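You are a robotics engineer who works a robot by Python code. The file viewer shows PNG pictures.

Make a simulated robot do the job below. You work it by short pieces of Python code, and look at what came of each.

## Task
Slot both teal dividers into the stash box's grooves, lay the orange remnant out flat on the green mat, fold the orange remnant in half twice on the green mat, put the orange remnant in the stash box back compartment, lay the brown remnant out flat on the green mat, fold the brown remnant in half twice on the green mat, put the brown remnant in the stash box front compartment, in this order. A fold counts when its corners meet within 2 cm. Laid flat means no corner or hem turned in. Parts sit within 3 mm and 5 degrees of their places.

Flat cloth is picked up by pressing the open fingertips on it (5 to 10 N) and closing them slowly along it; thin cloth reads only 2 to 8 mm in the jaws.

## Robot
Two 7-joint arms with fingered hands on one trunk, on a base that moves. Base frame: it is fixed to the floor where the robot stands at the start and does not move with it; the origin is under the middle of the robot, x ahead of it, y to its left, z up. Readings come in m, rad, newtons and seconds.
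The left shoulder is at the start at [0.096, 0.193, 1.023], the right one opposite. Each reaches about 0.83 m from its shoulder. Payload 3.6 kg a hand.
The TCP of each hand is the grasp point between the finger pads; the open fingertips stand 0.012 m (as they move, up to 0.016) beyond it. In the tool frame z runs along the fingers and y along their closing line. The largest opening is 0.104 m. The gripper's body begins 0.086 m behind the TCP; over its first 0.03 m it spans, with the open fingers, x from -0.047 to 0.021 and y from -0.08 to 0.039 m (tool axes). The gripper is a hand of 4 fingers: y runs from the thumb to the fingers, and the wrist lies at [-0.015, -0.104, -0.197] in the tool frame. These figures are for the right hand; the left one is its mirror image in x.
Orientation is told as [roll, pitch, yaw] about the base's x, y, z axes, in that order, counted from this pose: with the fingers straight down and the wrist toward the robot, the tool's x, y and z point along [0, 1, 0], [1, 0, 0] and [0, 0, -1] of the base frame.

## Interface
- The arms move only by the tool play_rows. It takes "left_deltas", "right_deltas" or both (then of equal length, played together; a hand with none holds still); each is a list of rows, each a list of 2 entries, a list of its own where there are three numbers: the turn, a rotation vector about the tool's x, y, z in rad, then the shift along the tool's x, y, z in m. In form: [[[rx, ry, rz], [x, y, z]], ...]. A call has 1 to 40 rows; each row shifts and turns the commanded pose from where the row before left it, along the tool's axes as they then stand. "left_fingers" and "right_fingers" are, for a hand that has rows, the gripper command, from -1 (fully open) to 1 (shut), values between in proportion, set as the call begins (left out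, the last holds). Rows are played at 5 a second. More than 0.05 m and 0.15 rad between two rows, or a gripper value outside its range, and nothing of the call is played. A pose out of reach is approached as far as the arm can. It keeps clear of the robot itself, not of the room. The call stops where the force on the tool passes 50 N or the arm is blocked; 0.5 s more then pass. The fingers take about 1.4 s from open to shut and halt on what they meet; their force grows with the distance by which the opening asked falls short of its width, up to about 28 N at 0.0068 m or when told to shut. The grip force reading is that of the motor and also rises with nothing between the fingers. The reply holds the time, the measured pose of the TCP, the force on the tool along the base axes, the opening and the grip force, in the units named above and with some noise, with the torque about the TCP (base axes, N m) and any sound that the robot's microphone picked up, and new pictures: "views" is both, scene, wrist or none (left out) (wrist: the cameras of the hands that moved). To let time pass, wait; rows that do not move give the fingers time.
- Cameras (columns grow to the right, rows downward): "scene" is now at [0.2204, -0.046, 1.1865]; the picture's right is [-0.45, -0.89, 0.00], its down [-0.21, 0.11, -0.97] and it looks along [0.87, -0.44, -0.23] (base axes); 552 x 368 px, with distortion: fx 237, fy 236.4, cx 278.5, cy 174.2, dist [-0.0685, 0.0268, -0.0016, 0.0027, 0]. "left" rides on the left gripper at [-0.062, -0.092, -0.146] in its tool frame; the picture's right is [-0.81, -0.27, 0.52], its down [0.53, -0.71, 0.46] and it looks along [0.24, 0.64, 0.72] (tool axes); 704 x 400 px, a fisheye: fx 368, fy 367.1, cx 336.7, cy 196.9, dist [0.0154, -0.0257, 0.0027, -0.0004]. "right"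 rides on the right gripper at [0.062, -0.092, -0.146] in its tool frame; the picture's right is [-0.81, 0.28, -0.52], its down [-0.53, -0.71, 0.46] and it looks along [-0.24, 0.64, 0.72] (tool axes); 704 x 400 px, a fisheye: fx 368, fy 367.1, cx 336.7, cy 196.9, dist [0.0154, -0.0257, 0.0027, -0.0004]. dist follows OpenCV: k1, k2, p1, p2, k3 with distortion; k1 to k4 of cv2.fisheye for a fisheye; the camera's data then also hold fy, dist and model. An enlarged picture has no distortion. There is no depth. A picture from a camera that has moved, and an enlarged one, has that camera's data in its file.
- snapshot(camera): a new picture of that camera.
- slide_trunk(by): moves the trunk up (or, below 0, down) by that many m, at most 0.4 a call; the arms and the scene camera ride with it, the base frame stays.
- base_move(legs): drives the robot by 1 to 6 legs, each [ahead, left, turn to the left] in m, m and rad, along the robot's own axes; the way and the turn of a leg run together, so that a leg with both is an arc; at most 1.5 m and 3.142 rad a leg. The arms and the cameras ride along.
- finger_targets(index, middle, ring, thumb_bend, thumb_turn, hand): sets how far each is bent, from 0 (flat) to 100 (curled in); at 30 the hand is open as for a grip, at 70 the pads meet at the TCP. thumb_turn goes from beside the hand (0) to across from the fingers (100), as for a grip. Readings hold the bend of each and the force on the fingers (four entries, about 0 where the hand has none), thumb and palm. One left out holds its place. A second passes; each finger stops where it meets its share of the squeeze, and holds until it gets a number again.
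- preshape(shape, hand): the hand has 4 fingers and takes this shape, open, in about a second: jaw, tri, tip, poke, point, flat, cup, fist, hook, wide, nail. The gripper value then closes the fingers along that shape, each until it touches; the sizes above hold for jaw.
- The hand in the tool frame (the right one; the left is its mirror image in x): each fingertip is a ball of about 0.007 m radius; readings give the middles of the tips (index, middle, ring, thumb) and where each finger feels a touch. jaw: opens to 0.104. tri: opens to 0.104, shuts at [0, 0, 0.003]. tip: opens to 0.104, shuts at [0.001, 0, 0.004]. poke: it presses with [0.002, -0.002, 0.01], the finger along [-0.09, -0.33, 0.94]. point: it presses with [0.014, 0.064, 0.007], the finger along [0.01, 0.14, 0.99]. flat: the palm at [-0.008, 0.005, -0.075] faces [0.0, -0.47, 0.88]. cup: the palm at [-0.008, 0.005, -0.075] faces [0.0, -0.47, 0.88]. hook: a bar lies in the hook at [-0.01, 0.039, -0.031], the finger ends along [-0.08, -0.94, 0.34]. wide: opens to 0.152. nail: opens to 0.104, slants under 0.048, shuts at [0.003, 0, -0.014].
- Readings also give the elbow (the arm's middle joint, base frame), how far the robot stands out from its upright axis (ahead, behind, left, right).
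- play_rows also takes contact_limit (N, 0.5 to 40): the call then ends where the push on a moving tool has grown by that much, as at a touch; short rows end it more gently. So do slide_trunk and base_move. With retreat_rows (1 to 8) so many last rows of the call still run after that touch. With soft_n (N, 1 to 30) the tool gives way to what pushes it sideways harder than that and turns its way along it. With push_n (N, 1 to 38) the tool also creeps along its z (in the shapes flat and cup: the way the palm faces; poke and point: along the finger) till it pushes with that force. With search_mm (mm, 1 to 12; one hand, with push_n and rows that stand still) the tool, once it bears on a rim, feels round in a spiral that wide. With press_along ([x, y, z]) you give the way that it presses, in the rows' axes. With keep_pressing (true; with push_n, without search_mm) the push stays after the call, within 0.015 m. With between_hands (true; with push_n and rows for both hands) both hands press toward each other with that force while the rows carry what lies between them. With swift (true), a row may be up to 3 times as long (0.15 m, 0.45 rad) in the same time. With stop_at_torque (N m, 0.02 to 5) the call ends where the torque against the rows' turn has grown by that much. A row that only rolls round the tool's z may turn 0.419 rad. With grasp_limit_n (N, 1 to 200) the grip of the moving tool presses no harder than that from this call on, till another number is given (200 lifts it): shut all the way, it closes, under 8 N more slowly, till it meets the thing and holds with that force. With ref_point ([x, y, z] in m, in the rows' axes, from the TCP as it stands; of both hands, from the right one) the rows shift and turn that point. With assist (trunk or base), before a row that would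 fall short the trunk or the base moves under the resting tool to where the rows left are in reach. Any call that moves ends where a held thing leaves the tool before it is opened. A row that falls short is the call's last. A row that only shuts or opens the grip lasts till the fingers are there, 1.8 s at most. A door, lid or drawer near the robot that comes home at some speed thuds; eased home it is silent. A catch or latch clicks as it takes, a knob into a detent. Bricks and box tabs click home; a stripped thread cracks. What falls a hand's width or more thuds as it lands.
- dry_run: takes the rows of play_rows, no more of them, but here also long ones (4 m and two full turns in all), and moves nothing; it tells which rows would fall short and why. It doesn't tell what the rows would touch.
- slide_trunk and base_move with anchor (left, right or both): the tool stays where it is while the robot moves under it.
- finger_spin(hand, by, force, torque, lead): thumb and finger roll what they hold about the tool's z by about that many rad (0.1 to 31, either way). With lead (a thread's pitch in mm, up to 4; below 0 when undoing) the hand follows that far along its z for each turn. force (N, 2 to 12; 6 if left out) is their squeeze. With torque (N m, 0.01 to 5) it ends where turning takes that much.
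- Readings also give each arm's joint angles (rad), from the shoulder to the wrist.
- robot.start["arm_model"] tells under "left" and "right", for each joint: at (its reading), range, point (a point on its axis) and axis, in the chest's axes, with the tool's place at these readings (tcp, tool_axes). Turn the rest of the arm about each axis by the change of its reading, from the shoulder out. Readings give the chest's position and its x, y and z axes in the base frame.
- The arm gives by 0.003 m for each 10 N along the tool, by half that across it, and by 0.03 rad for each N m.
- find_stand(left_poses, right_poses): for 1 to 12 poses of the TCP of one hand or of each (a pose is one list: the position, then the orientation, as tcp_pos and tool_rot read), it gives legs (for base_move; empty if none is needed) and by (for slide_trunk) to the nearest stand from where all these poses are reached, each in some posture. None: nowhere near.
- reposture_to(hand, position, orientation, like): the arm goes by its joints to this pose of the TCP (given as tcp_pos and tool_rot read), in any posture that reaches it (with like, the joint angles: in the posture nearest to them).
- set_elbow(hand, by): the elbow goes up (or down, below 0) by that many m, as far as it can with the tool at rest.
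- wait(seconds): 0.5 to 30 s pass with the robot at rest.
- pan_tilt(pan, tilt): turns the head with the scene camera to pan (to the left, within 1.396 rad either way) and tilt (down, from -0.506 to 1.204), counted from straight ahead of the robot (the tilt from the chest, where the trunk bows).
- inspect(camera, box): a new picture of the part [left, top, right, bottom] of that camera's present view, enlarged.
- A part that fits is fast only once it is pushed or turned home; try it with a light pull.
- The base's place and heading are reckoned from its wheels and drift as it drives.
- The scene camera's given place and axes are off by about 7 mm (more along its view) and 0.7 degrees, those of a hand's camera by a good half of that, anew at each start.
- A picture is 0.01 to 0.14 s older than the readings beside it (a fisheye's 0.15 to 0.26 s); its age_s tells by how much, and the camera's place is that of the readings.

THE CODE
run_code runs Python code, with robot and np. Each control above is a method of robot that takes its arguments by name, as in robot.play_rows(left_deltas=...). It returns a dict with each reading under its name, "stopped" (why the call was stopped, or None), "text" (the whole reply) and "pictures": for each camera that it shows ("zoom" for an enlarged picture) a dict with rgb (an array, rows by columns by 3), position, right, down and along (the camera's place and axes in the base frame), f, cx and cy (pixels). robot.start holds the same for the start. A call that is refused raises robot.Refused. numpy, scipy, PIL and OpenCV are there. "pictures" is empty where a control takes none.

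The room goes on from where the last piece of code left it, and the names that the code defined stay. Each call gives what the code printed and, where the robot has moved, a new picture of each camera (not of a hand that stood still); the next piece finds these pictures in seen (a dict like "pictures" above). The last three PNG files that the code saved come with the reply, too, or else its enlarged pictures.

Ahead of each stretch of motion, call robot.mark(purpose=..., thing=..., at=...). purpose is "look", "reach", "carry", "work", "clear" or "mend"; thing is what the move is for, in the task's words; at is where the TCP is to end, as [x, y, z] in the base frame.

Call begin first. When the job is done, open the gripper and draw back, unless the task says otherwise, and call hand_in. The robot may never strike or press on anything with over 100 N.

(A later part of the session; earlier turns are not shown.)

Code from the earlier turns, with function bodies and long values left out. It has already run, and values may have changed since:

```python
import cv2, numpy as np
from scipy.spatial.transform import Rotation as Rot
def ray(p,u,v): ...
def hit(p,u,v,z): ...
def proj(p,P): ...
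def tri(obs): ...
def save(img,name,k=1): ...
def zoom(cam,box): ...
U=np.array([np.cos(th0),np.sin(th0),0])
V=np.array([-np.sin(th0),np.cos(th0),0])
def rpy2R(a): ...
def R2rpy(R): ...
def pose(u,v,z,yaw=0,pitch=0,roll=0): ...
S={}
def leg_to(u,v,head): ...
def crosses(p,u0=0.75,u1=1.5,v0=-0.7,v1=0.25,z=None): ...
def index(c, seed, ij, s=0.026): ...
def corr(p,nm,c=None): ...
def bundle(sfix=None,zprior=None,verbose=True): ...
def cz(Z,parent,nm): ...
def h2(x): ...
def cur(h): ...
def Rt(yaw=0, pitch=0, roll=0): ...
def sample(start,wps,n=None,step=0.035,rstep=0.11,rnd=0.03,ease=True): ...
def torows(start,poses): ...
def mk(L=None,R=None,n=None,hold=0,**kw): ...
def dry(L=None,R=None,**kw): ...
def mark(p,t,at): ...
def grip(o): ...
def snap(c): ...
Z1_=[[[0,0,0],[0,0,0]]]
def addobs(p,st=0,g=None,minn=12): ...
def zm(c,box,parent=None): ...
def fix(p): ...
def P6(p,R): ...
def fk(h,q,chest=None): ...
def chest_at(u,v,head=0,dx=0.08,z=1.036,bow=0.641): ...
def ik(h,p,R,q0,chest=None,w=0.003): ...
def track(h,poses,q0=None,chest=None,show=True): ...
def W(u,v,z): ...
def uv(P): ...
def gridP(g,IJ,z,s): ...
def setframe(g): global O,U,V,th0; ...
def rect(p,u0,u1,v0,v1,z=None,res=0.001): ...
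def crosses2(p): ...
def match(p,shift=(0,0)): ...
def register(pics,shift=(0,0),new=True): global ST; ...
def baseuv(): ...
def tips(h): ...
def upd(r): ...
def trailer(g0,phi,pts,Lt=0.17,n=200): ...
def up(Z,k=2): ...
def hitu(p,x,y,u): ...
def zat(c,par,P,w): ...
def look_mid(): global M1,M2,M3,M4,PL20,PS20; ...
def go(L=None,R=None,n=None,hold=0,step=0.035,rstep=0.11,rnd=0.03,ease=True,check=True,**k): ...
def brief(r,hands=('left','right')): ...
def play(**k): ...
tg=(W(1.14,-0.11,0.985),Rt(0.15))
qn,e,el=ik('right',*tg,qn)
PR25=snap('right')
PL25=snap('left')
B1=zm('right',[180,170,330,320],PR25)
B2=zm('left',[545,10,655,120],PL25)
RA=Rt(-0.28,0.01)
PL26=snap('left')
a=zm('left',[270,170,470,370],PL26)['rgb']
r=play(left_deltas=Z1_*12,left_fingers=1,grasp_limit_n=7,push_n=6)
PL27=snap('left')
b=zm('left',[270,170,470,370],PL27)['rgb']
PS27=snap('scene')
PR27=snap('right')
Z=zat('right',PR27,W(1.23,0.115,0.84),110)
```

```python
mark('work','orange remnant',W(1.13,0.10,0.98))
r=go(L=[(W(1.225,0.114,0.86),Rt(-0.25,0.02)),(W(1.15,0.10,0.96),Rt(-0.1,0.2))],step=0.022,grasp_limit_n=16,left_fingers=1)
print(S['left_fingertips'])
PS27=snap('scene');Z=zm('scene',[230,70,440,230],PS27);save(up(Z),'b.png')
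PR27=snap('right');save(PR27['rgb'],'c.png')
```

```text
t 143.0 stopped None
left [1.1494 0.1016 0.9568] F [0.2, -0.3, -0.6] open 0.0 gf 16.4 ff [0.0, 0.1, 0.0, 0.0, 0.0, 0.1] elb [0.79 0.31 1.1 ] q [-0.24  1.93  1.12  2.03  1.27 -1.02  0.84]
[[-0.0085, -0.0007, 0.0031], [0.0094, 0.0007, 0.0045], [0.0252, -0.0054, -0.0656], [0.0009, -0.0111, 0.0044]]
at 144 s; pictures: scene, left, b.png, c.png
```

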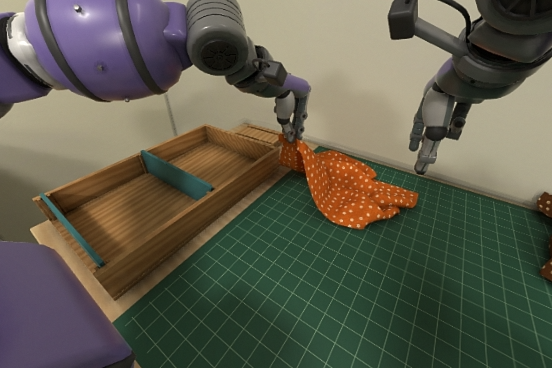

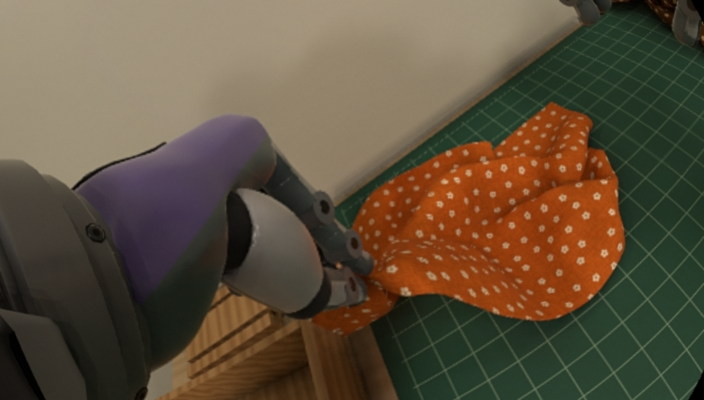

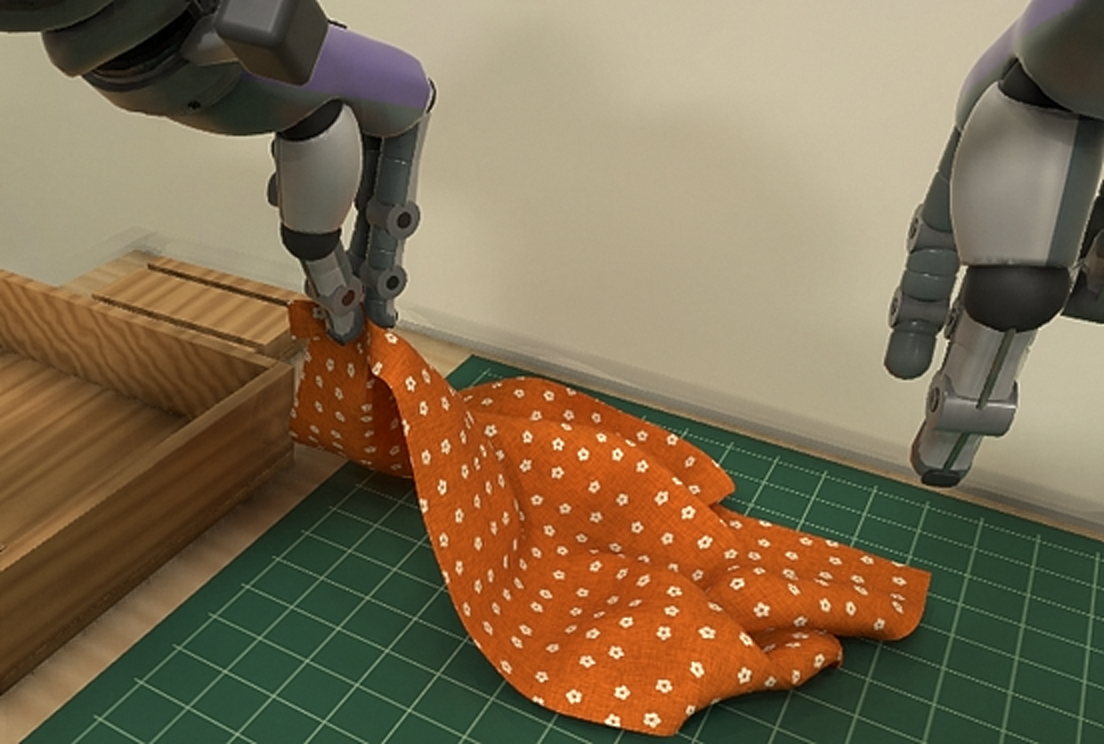

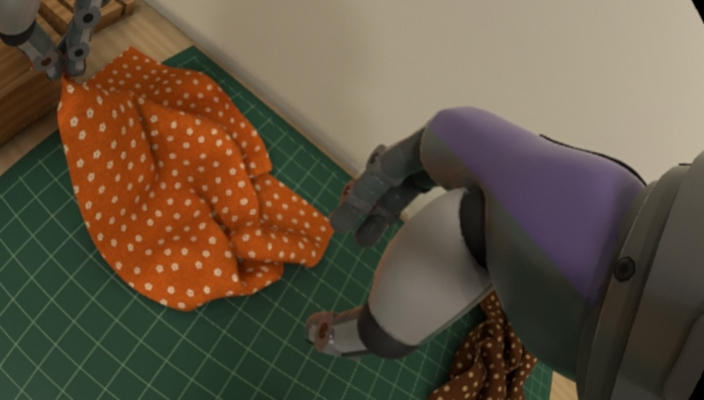

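```python
mark('work','orange remnant',np.array(S['left_tcp_pos'])+np.array([0,0,0.16]))
r=upd(robot.slide_trunk(by=0.16));brief(r);print(S['chest position'],S['chest axes'],S['trunk travel left (down, up)'],S['stands out'])
x,y,h=S['robot x, y, heading'];print(uv(S['chest position'])-np.r_[baseuv()[:2],0],np.arcsin(-S['chest axes'][0][2]))
PS28=snap('scene');Z=zm('scene',[200,40,470,260],PS28);save(up(Z),'b.png')
```

```text
t 146.9 stopped None
left [1.1498 0.1006 1.1165] F [0.1, 0.1, 0.4] open 0.0 gf 15.8 ff [0.1, 0.1, 0.0, 0.0, 0.1, 0.1] elb [0.77 0.28 1.33] q [-0.07  2.16  0.62  1.92  1.41 -0.73  0.87]
right [ 1.141  -0.1101  1.144 ] F [0.6, 0.4, 0.2] open 0.045 gf 0.0 ff [0.0, 0.0, 0.0, 0.0, 0.0, 0.0] elb [ 0.96 -0.34  1.15] q [ 1.9   0.03 -0.79  1.51  0.67 -1.95  0.8 ]
[0.4403, -0.4761, 1.1864] [[0.7428, -0.486, -0.4605], [0.5474, 0.8369, -0.0003], [0.3855, -0.2519, 0.8876]] [-0.409, 0.127] [0.63, 0.26, 0.521, 0.26]
[ 0.0505 -0.0013  1.1864] 0.4785583951934212
at 147 s; pictures: scene, right, left, b.png
```

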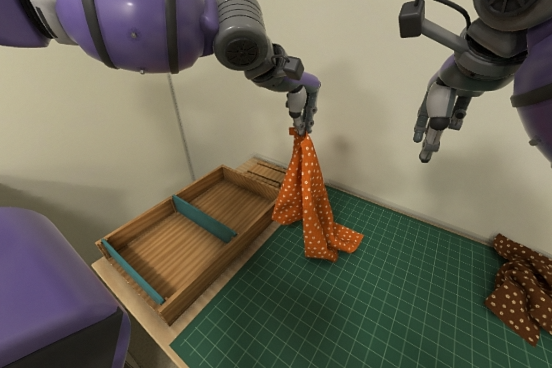

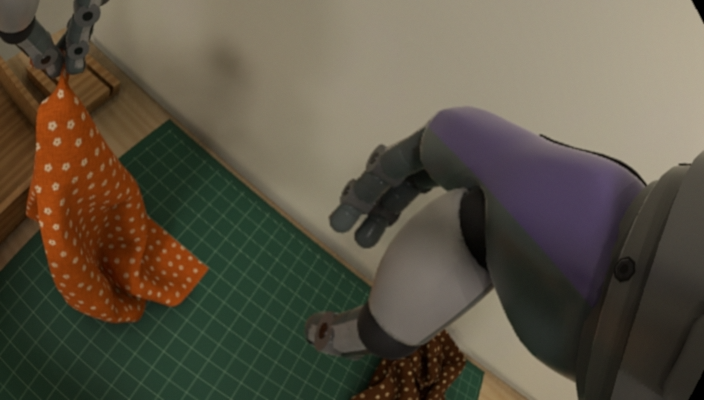

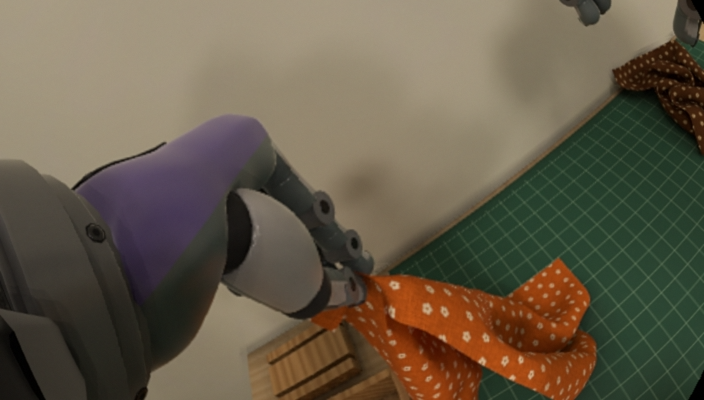

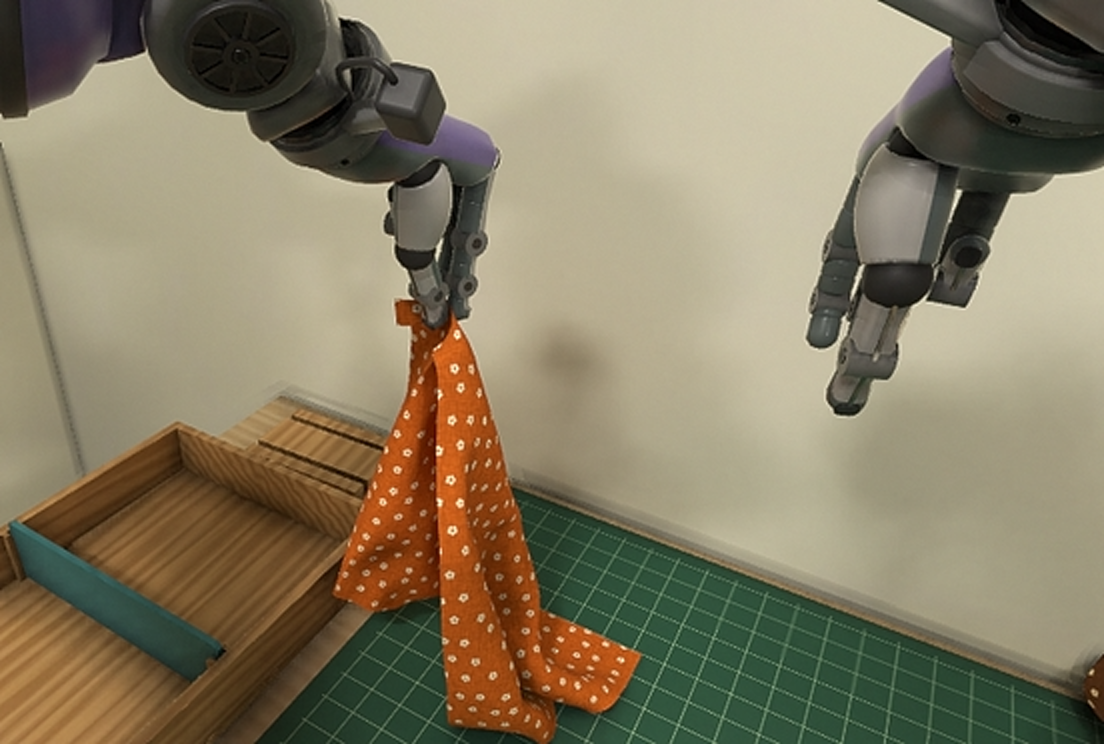

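```python
PR28=snap('right')
Z1=zm('scene',[260,190,380,275],PS28);Z2=zm('right',[10,170,220,340],PR28)
save(up(Z1),'a.png');save(Z2['rgb'],'b.png')
```

```text
at 149 s; pictures: a.png, b.png
```

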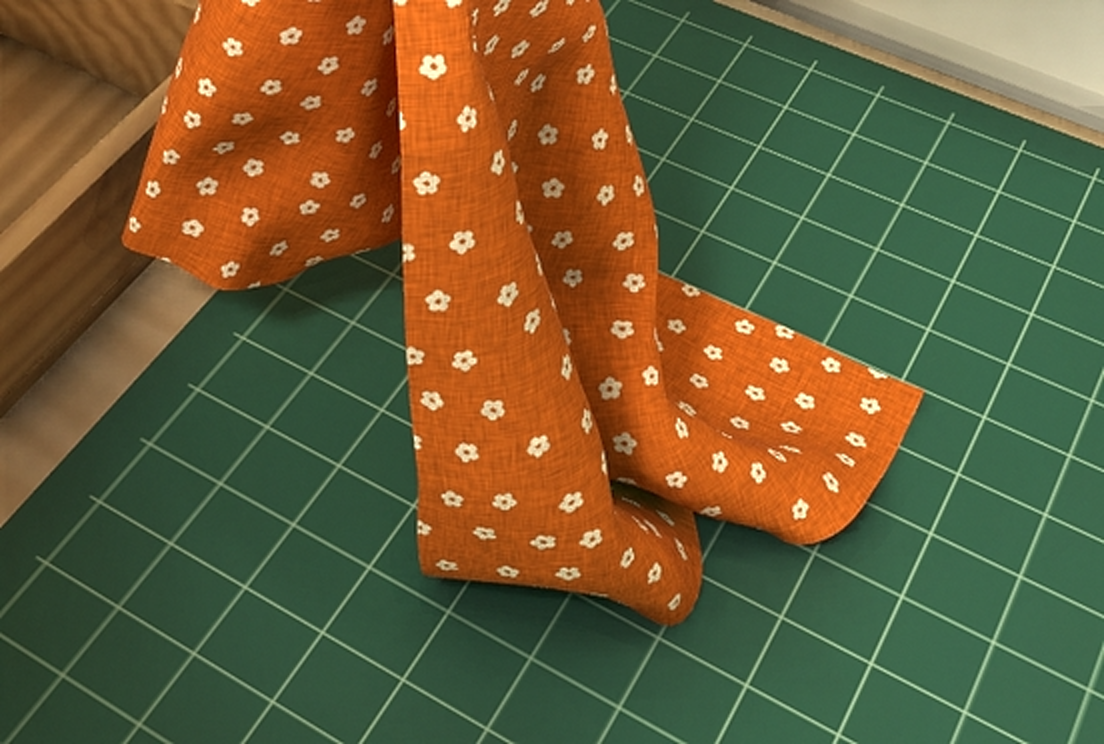

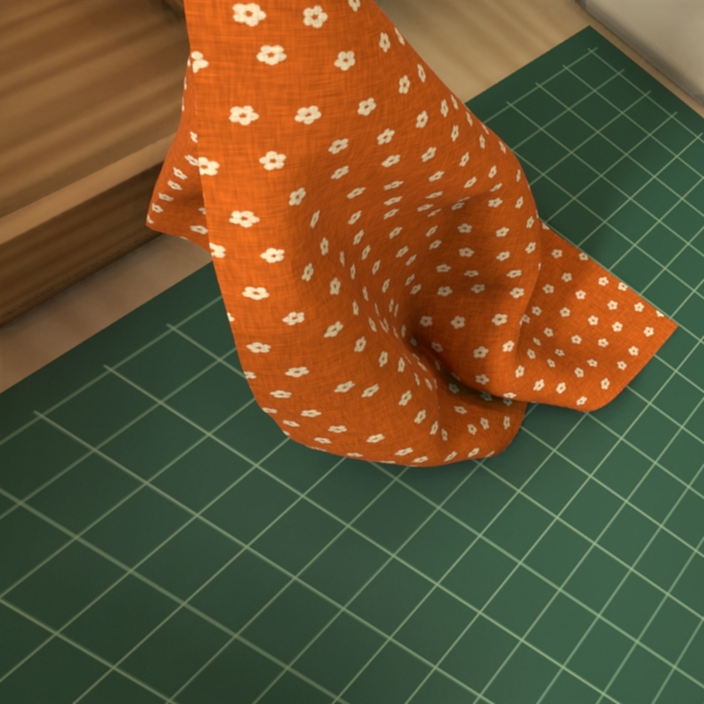

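```python
X,e=tri([(Z1,h2(122),h2(242)),(Z2,146,224)]);print('D',uv(X),e,np.linalg.norm(X-np.array(S['left_tcp_pos'])))
X,e=tri([(Z1,h2(923),h2(391)),(Z2,677,326)]);print('C',uv(X),e)
mark('work','orange remnant',W(1.14,0.02,1.22))
L_=[(W(1.15,0.06,1.19),Rt(-0.15,0.45)),(W(1.14,0.02,1.22),Rt(-0.15,0.6))]
R_=[(W(1.08,-0.19,1.02),Rt(0.3,0.2))]
r=go(L=L_,R=R_,step=0.02,hold=3)
PS28=snap('scene');PR28=snap('right');Z1=zm('scene',[260,150,440,290],PS28);save(up(Z1),'a.png')
```

```text
D [1.0977 0.1513 0.8733] [0.0005, 0.0005] 0.2538670804440134
C [ 1.2246 -0.0604  0.8224] [0.0011, 0.0011]
t 152.1 stopped None
left [1.1396 0.0198 1.2204] F [-0.4, 0.3, -0.5] open 0.0 gf 15.9 ff [0.0, 0.1, 0.0, 0.0, 0.0, 0.0] elb [0.75 0.28 1.34] q [ 0.01  2.17  0.79  2.16  0.92 -0.79  1.39]
right [ 1.0802 -0.1888  1.0203] F [-0.2, -0.1, 0.3] open 0.045 gf 0.0 ff [0.0, 0.0, 0.0, 0.1, 0.0, 0.0] elb [ 0.9  -0.5   1.06] q [ 1.57  0.56 -0.99  2.21  0.64 -1.62  0.97]
at 153 s; pictures: scene, right, left, a.png
```

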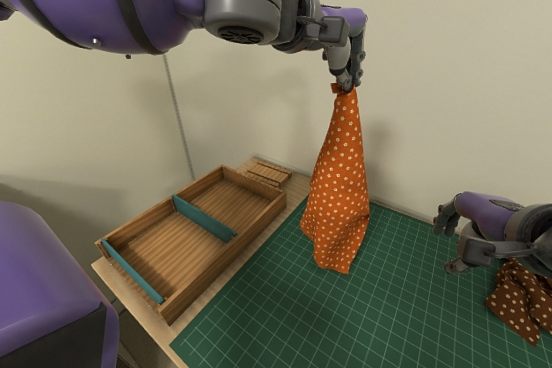

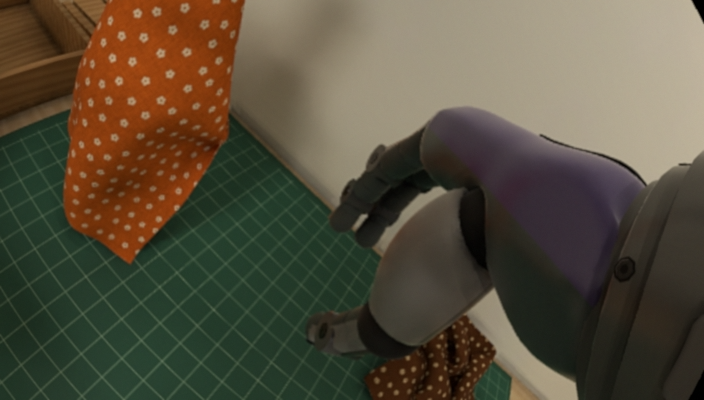

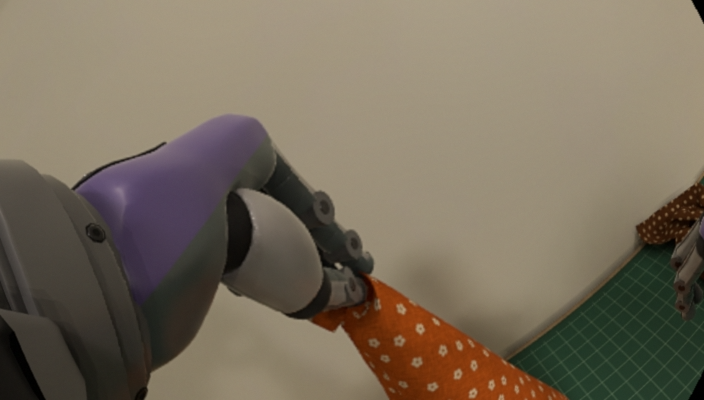

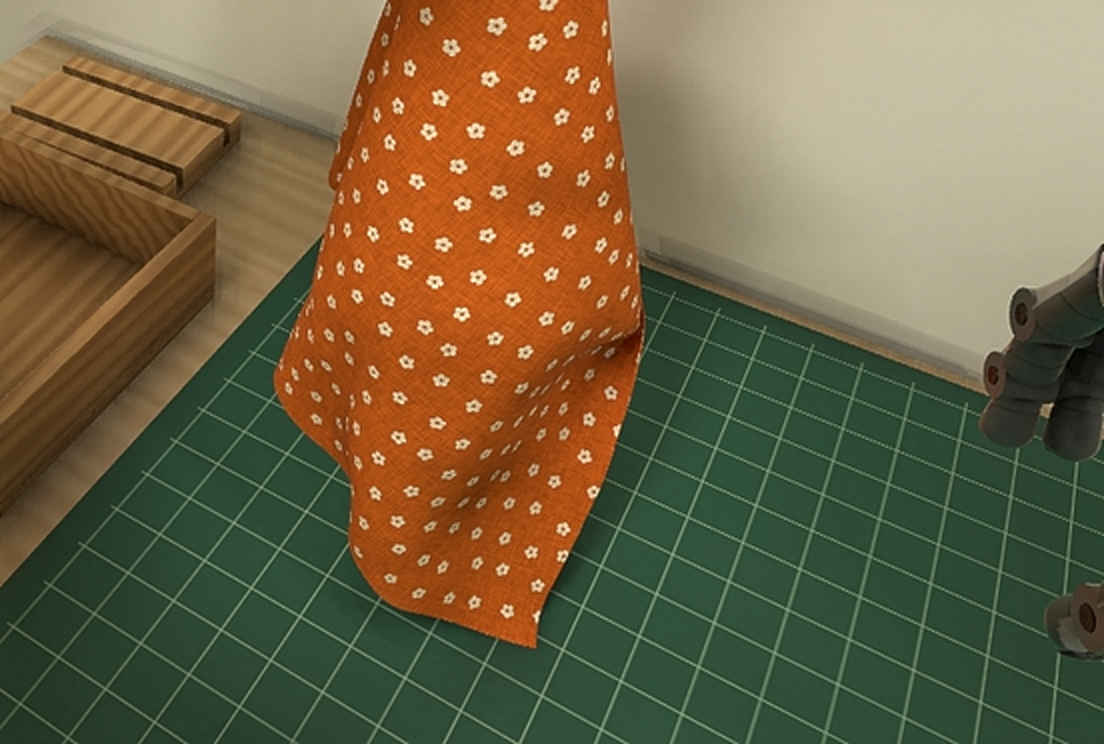

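```python
Z1=zm('scene',[285,175,385,280],PS28);Z2=zm('right',[20,60,240,280],PR28);Z3=zm('scene',[290,65,400,185],PS28)
save(up(Z1),'a.png');save(Z2['rgb'],'b.png');save(up(Z3),'c.png')
```

```text
at 156 s; pictures: a.png, b.png, c.png
```

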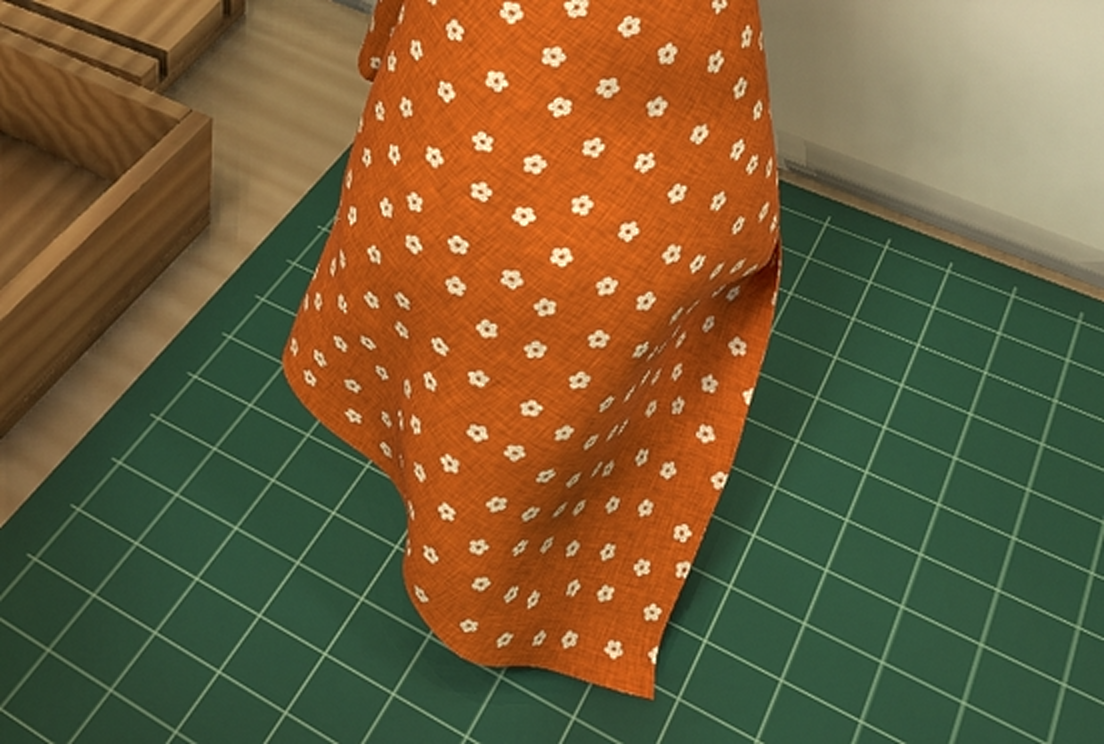

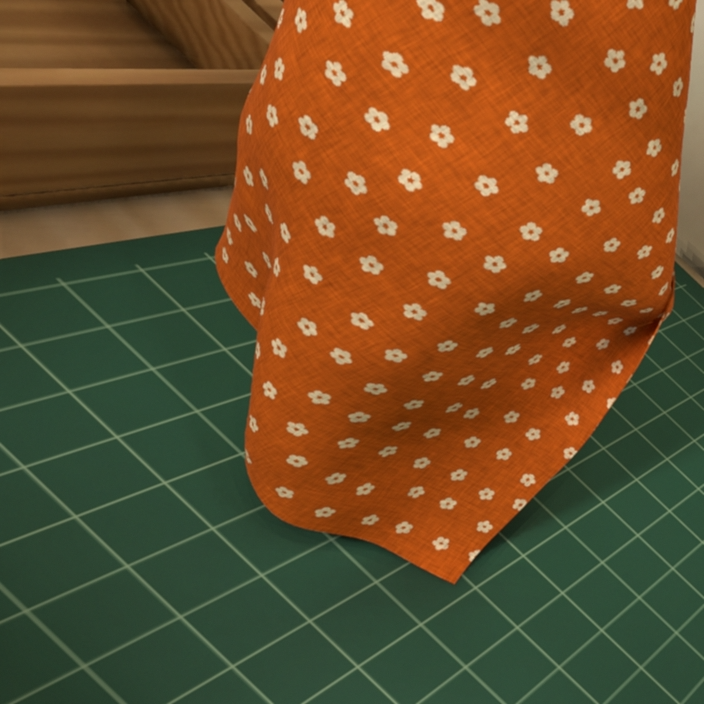

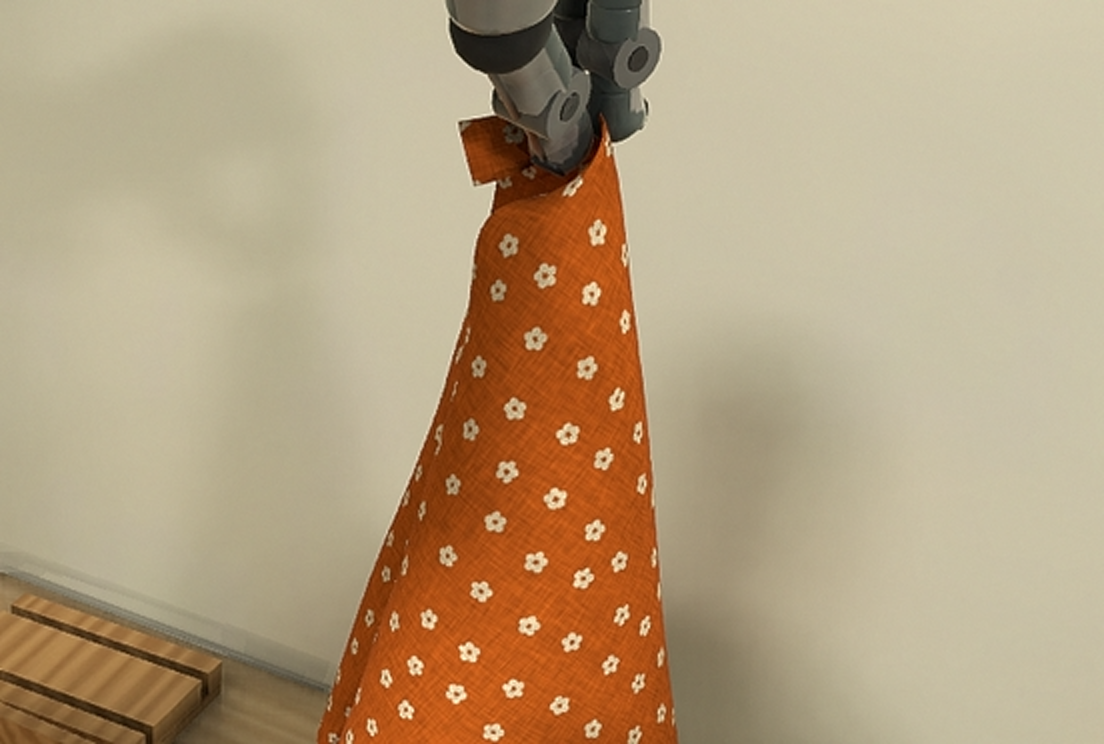

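```python
X,e=tri([(Z1,h2(653),h2(700)),(Z2,457,583)]);print('C',uv(X),e,np.linalg.norm(X-np.array(S['left_tcp_pos'])))
X,e=tri([(Z1,h2(283),h2(365)),(Z2,215,262)]);print('left tip',uv(X),e,np.linalg.norm(X-np.array(S['left_tcp_pos'])))
for yw,pt,u_ in ((-1.9,0.4,1.04),(-2.2,0.2,1.02),(-2.4,0.0,1.02)):
    print(yw);dry(L=[(W(1.10,0.01,1.245),Rt(-0.9,0.5)),(W(u_,0.0,1.25),Rt(yw,pt))],step=0.03)
    track('left',[(W(1.10,0.01,1.245),Rt(-0.9,0.5)),(W(u_,0.0,1.25),Rt(yw,pt))])
```

```text
C [ 1.0979 -0.0698  0.8146] [0.0009, 0.0009] 0.41769574233801354
left tip [1.0978 0.0735 0.8797] [0.0045, 0.0045] 0.3474493086582858
-1.9
every row is in reach
left fingertips at the last pose, as now bent (base frame): [[0.867, -0.559, 1.247], [0.877, -0.574, 1.246], [0.912, -0.566, 1.308], [0.88, -0.561, 1.242]]
[1.1   0.01  1.245] err 0.0003 elbow [0.77  0.31  1.259] [-0.45  1.97  1.4   1.8   2.2  -0.81 -0.3 ]
[ 1.04 -0.    1.25] err 0.0001 elbow [0.864 0.242 1.263] [-0.72  2.31  1.68  1.22  2.73 -1.7  -1.13]
-2.2
every row is in reach
left fingertips at the last pose, as now bent (base frame): [[0.853, -0.546, 1.247], [0.858, -0.563, 1.246], [0.882, -0.571, 1.312], [0.866, -0.552, 1.244]]
[1.1   0.01  1.245] err 0.0003 elbow [0.77  0.31  1.259] [-0.45  1.97  1.4   1.8   2.2  -0.81 -0.3 ]
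[1.02 0.   1.25] err 0.0002 elbow [0.882 0.209 1.286] [-0.66  2.45  1.68  1.16  2.67 -1.95 -1.26]
-2.4
every row is in reach
left fingertips at the last pose, as now bent (base frame): [[0.856, -0.546, 1.247], [0.858, -0.564, 1.246], [0.865, -0.579, 1.315], [0.867, -0.554, 1.246]]
[1.1   0.01  1.245] err 0.0003 elbow [0.77  0.31  1.259] [-0.45  1.97  1.4   1.8   2.2  -0.81 -0.3 ]
[1.02 0.   1.25] err 0.0003 elbow [0.874 0.185 1.331] [-0.47  2.54  1.41  1.16  2.67 -2.01 -1.52]
at 160 s; pictures: scene
```

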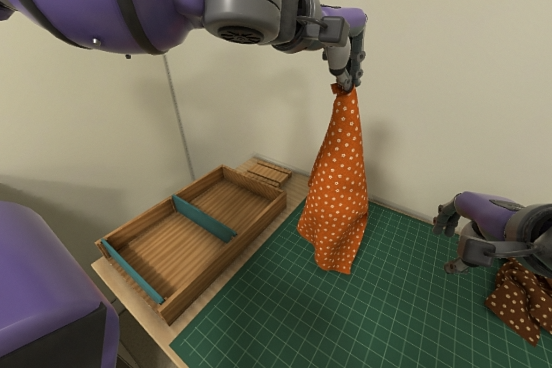

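```python
mark('work','orange remnant',W(1.05,0.0,1.26))
r=go(L=[(W(1.12,0.015,1.26),Rt(-0.6,0.55)),(W(1.05,0.0,1.26),Rt(-1.95,0.35))],step=0.03,rstep=0.1,hold=5)
PS28=snap('scene');PR28=snap('right');Z1=zm('scene',[260,150,440,310],PS28);save(up(Z1),'a.png')
```

```text
t 165.6 stopped None
left [ 1.0504 -0.0007  1.2598] F [-1.1, 0.1, -0.4] open 0.0 gf 16.2 ff [0.0, 0.0, 0.0, 0.0, 0.0, 0.0] elb [0.88 0.22 1.29] q [-0.64  2.4   1.56  1.09  2.78 -1.78 -1.21]
at 166 s; pictures: scene, left, a.png
```

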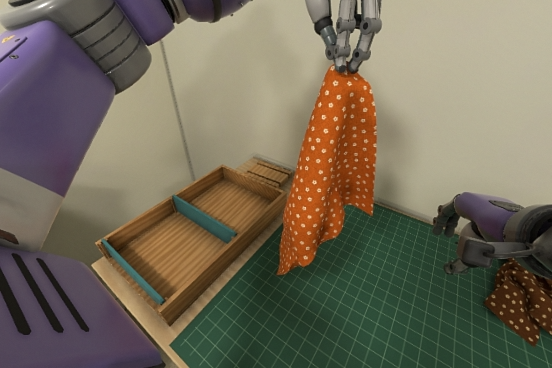

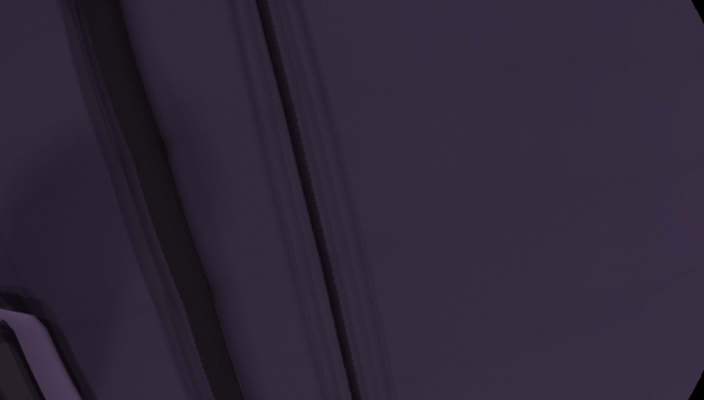

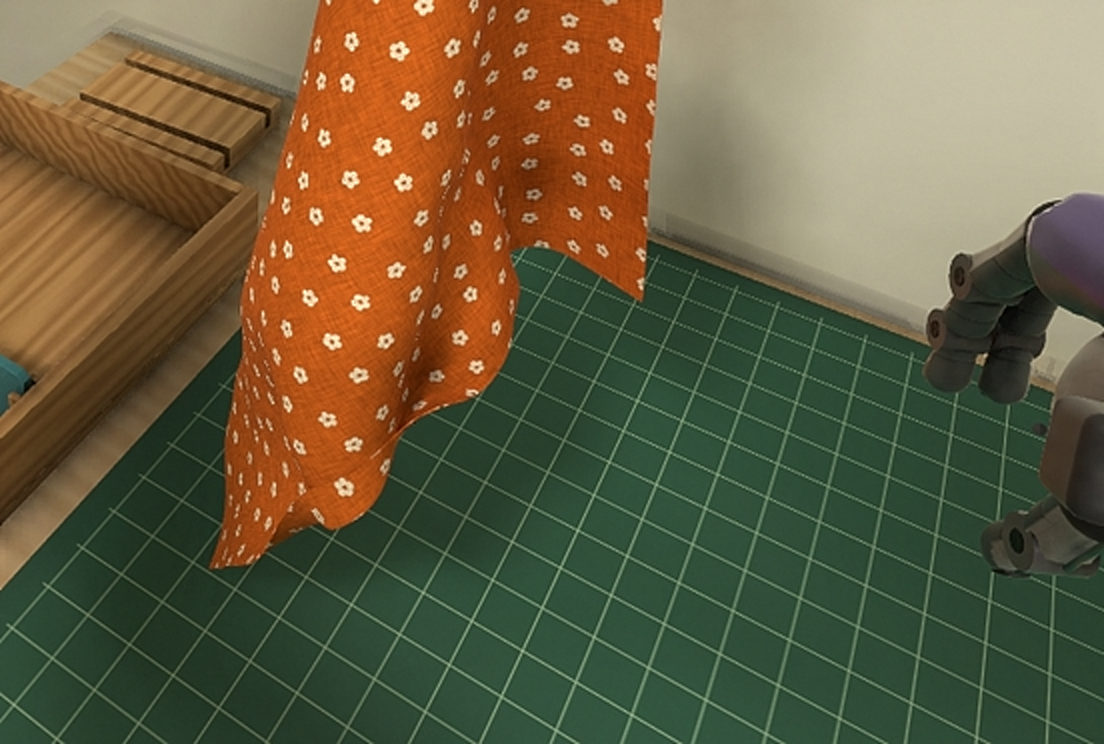

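```python
PS28=snap('scene');PR28=snap('right');Z1=zm('scene',[260,150,440,310],PS28);save(up(Z1),'a.png');save(PR28['rgb'],'b.png',2)
```

```text
at 170 s; pictures: a.png, b.png
```

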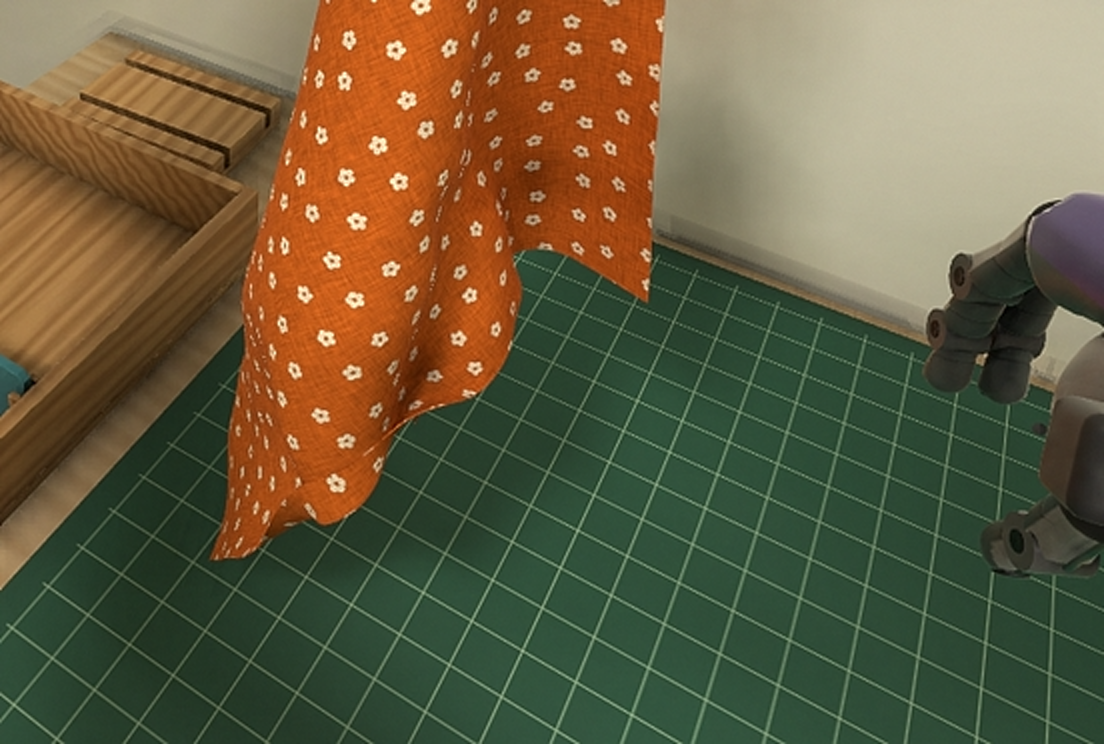

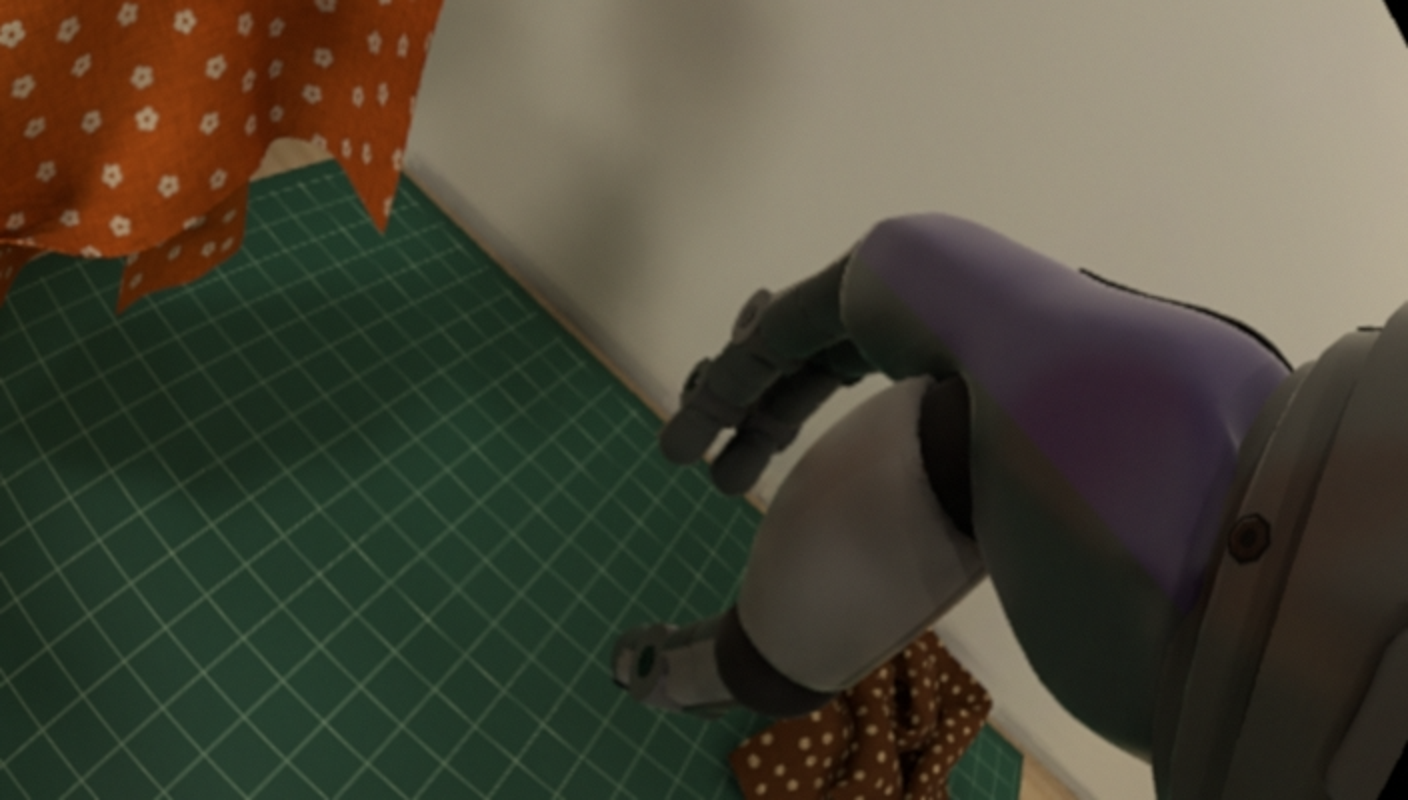

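```python
PS28=snap('scene');PR28=snap('right');Z1=zm('scene',[335,165,395,225],PS28);Z2=zm('right',[115,0,245,130],PR28);save(up(Z1),'a.png');save(Z2['rgb'],'b.png')
```

```text
at 173 s; pictures: a.png, b.png
```

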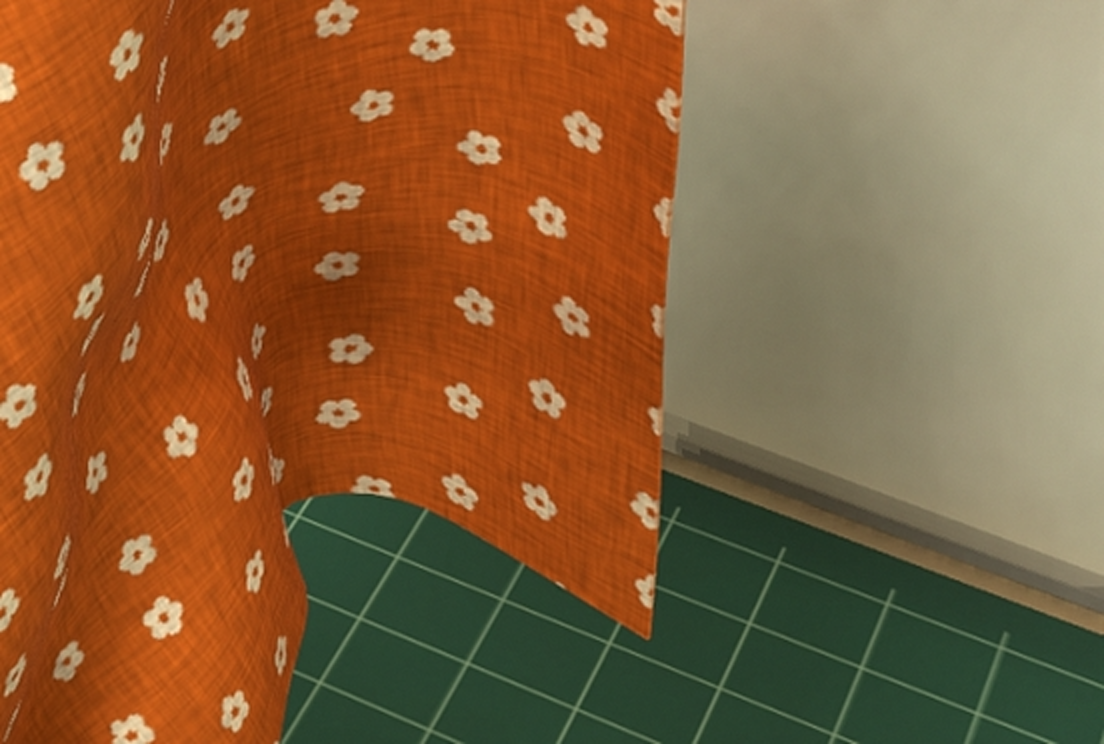

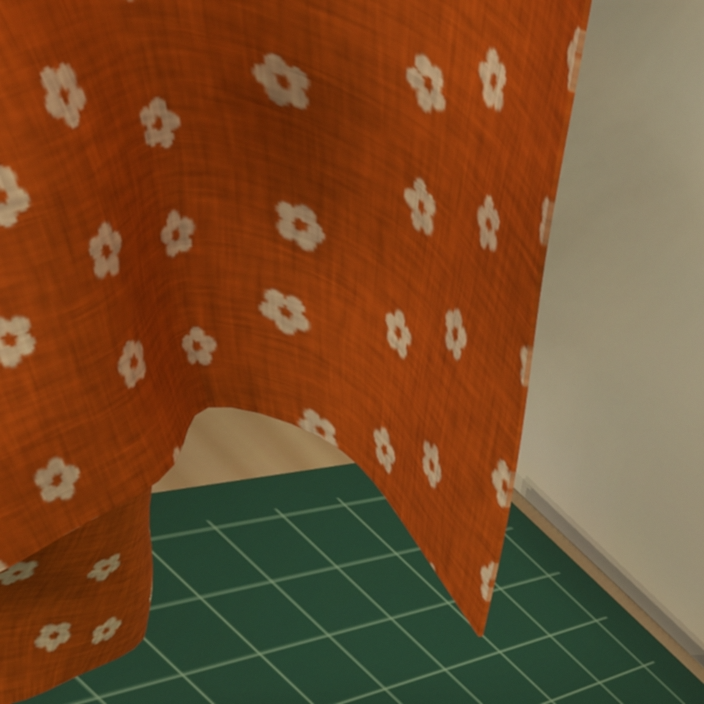

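```python
Xs=[]
for n,a,b in [('D',(650,640),(483,638)),('f1',(539,501),(432,464)),('f2',(460,491),(384,450)),('f3',(646,510),(503,483)),('f4',(547,398),(455,333)),('f5',(463,400),(398,333)),('f6',(572,316),(488,222)),('f7',(338,412),(285,312))]:
    X,e=tri([(Z1,h2(a[0]),h2(a[1])),(Z2,*b)]);print(n,uv(X),e);Xs.append(X)
Dp=Xs[0];hem=np.array(S['left_tcp_pos'])-Dp;print(np.linalg.norm(hem));hem/=np.linalg.norm(hem)
P_=np.array(Xs[:7]);nrm=np.linalg.svd(P_-P_.mean(0))[2][2];nrm*=np.sign(nrm@U);print('n',nrm@U,nrm@V,nrm[2],'hem',hem@U,hem@V,hem[2])
xh=hem-(hem@nrm)*nrm;xh/=np.linalg.norm(xh);zin=np.cross(xh,nrm);print(zin@U,zin@V,zin[2])
Rg=np.stack([xh,nrm,zin],1)@Rot.from_rotvec([0,-0.2,0]).as_matrix();print(Rg[:,2]@V,Rg[2,2])
pg=Dp+0.024*xh+0.012*zin
print(uv(pg))
dry(R=[(pg-0.08*Rg[:,2],Rg),(pg,Rg)])
track('right',[(pg-0.08*Rg[:,2],Rg),(pg,Rg)])
```

```text
D [ 1.0883 -0.0778  1.0141] [0.0001, 0.0001]
f1 [ 1.0927 -0.0579  1.0272] [0.0001, 0.0001]
f2 [ 1.0981 -0.0462  1.019 ] [0.0001, 0.0001]
f3 [ 1.0872 -0.0723  1.0372] [0.0001, 0.0001]
f4 [ 1.0914 -0.0555  1.0465] [0.0002, 0.0002]
f5 [ 1.0964 -0.0437  1.0369] [0.0001, 0.0001]
f6 [ 1.0895 -0.056   1.0628] [0.0004, 0.0004]
f7 [ 1.0953 -0.0271  1.0272] [0.0, 0.0]
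0.2602580764950246
n 0.9450167253915358 -0.30623830087492004 0.11472354513133305 hem -0.14550317595687437 0.29627364984730076 0.9439548454203844
0.3254137847269646 0.9153535005356872 -0.23713674908528348
0.845169087300751 -0.4240618405745849
[ 1.0914 -0.0605  1.0344]
every row is in reach
right fingertips at the last pose, as now bent (base frame): [[0.905, -0.663, 1.043], [0.901, -0.668, 1.028], [0.83, -0.677, 1.035], [0.864, -0.619, 1.03]]
[ 1.065 -0.128  1.068] err 0.0001 elbow [ 0.801 -0.448  0.923] [ 0.95  0.36 -0.58  2.4   0.25 -1.25  1.62]
[ 1.091 -0.061  1.034] err 0.0000 elbow [ 0.807 -0.393  0.912] [ 0.95  0.19 -0.73  2.18  0.05 -1.15  1.63]
at 176 s; pictures: scene
```

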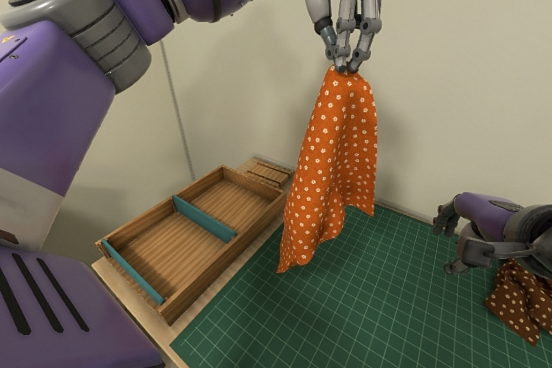

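```python
Rg=np.stack([xh,nrm,zin],1)@Rot.from_rotvec([0,-0.35,0]).as_matrix()
pg=Dp+0.024*xh+0.013*zin
mark('reach','orange remnant',pg)
r=go(R=[(pg-0.075*Rg[:,2],Rg),(pg-0.045*Rg[:,2],Rg)],rnd=0.01)
if S['right_elbow'][2]>0.91:
    r=go(R=[(pg,Rg)],step=0.015)
PS29=snap('scene');PR29=snap('right');Z1=zm('scene',[320,150,440,240],PS29);save(up(Z1),'a.png')
```

```text
t 179.4 stopped None
right [ 1.0763 -0.0952  1.0592] F [0.4, -0.8, -0.5] open 0.045 gf 0.0 ff [0.1, 0.1, 0.0, 0.0, 0.0, 0.0] elb [ 0.86 -0.44  0.96] q [ 1.18  0.34 -0.8   2.3   0.21 -1.42  1.74]
t 180.7 stopped None
right [ 1.0929 -0.059   1.0349] F [-0.6, 0.3, -0.5] open 0.045 gf 0.1 ff [0.0, 0.0, 0.1, 0.0, 0.1, 0.0] elb [ 0.86 -0.41  0.95] q [ 1.18  0.26 -0.88  2.16  0.12 -1.34  1.75]
at 181 s; pictures: scene, right, a.png
```

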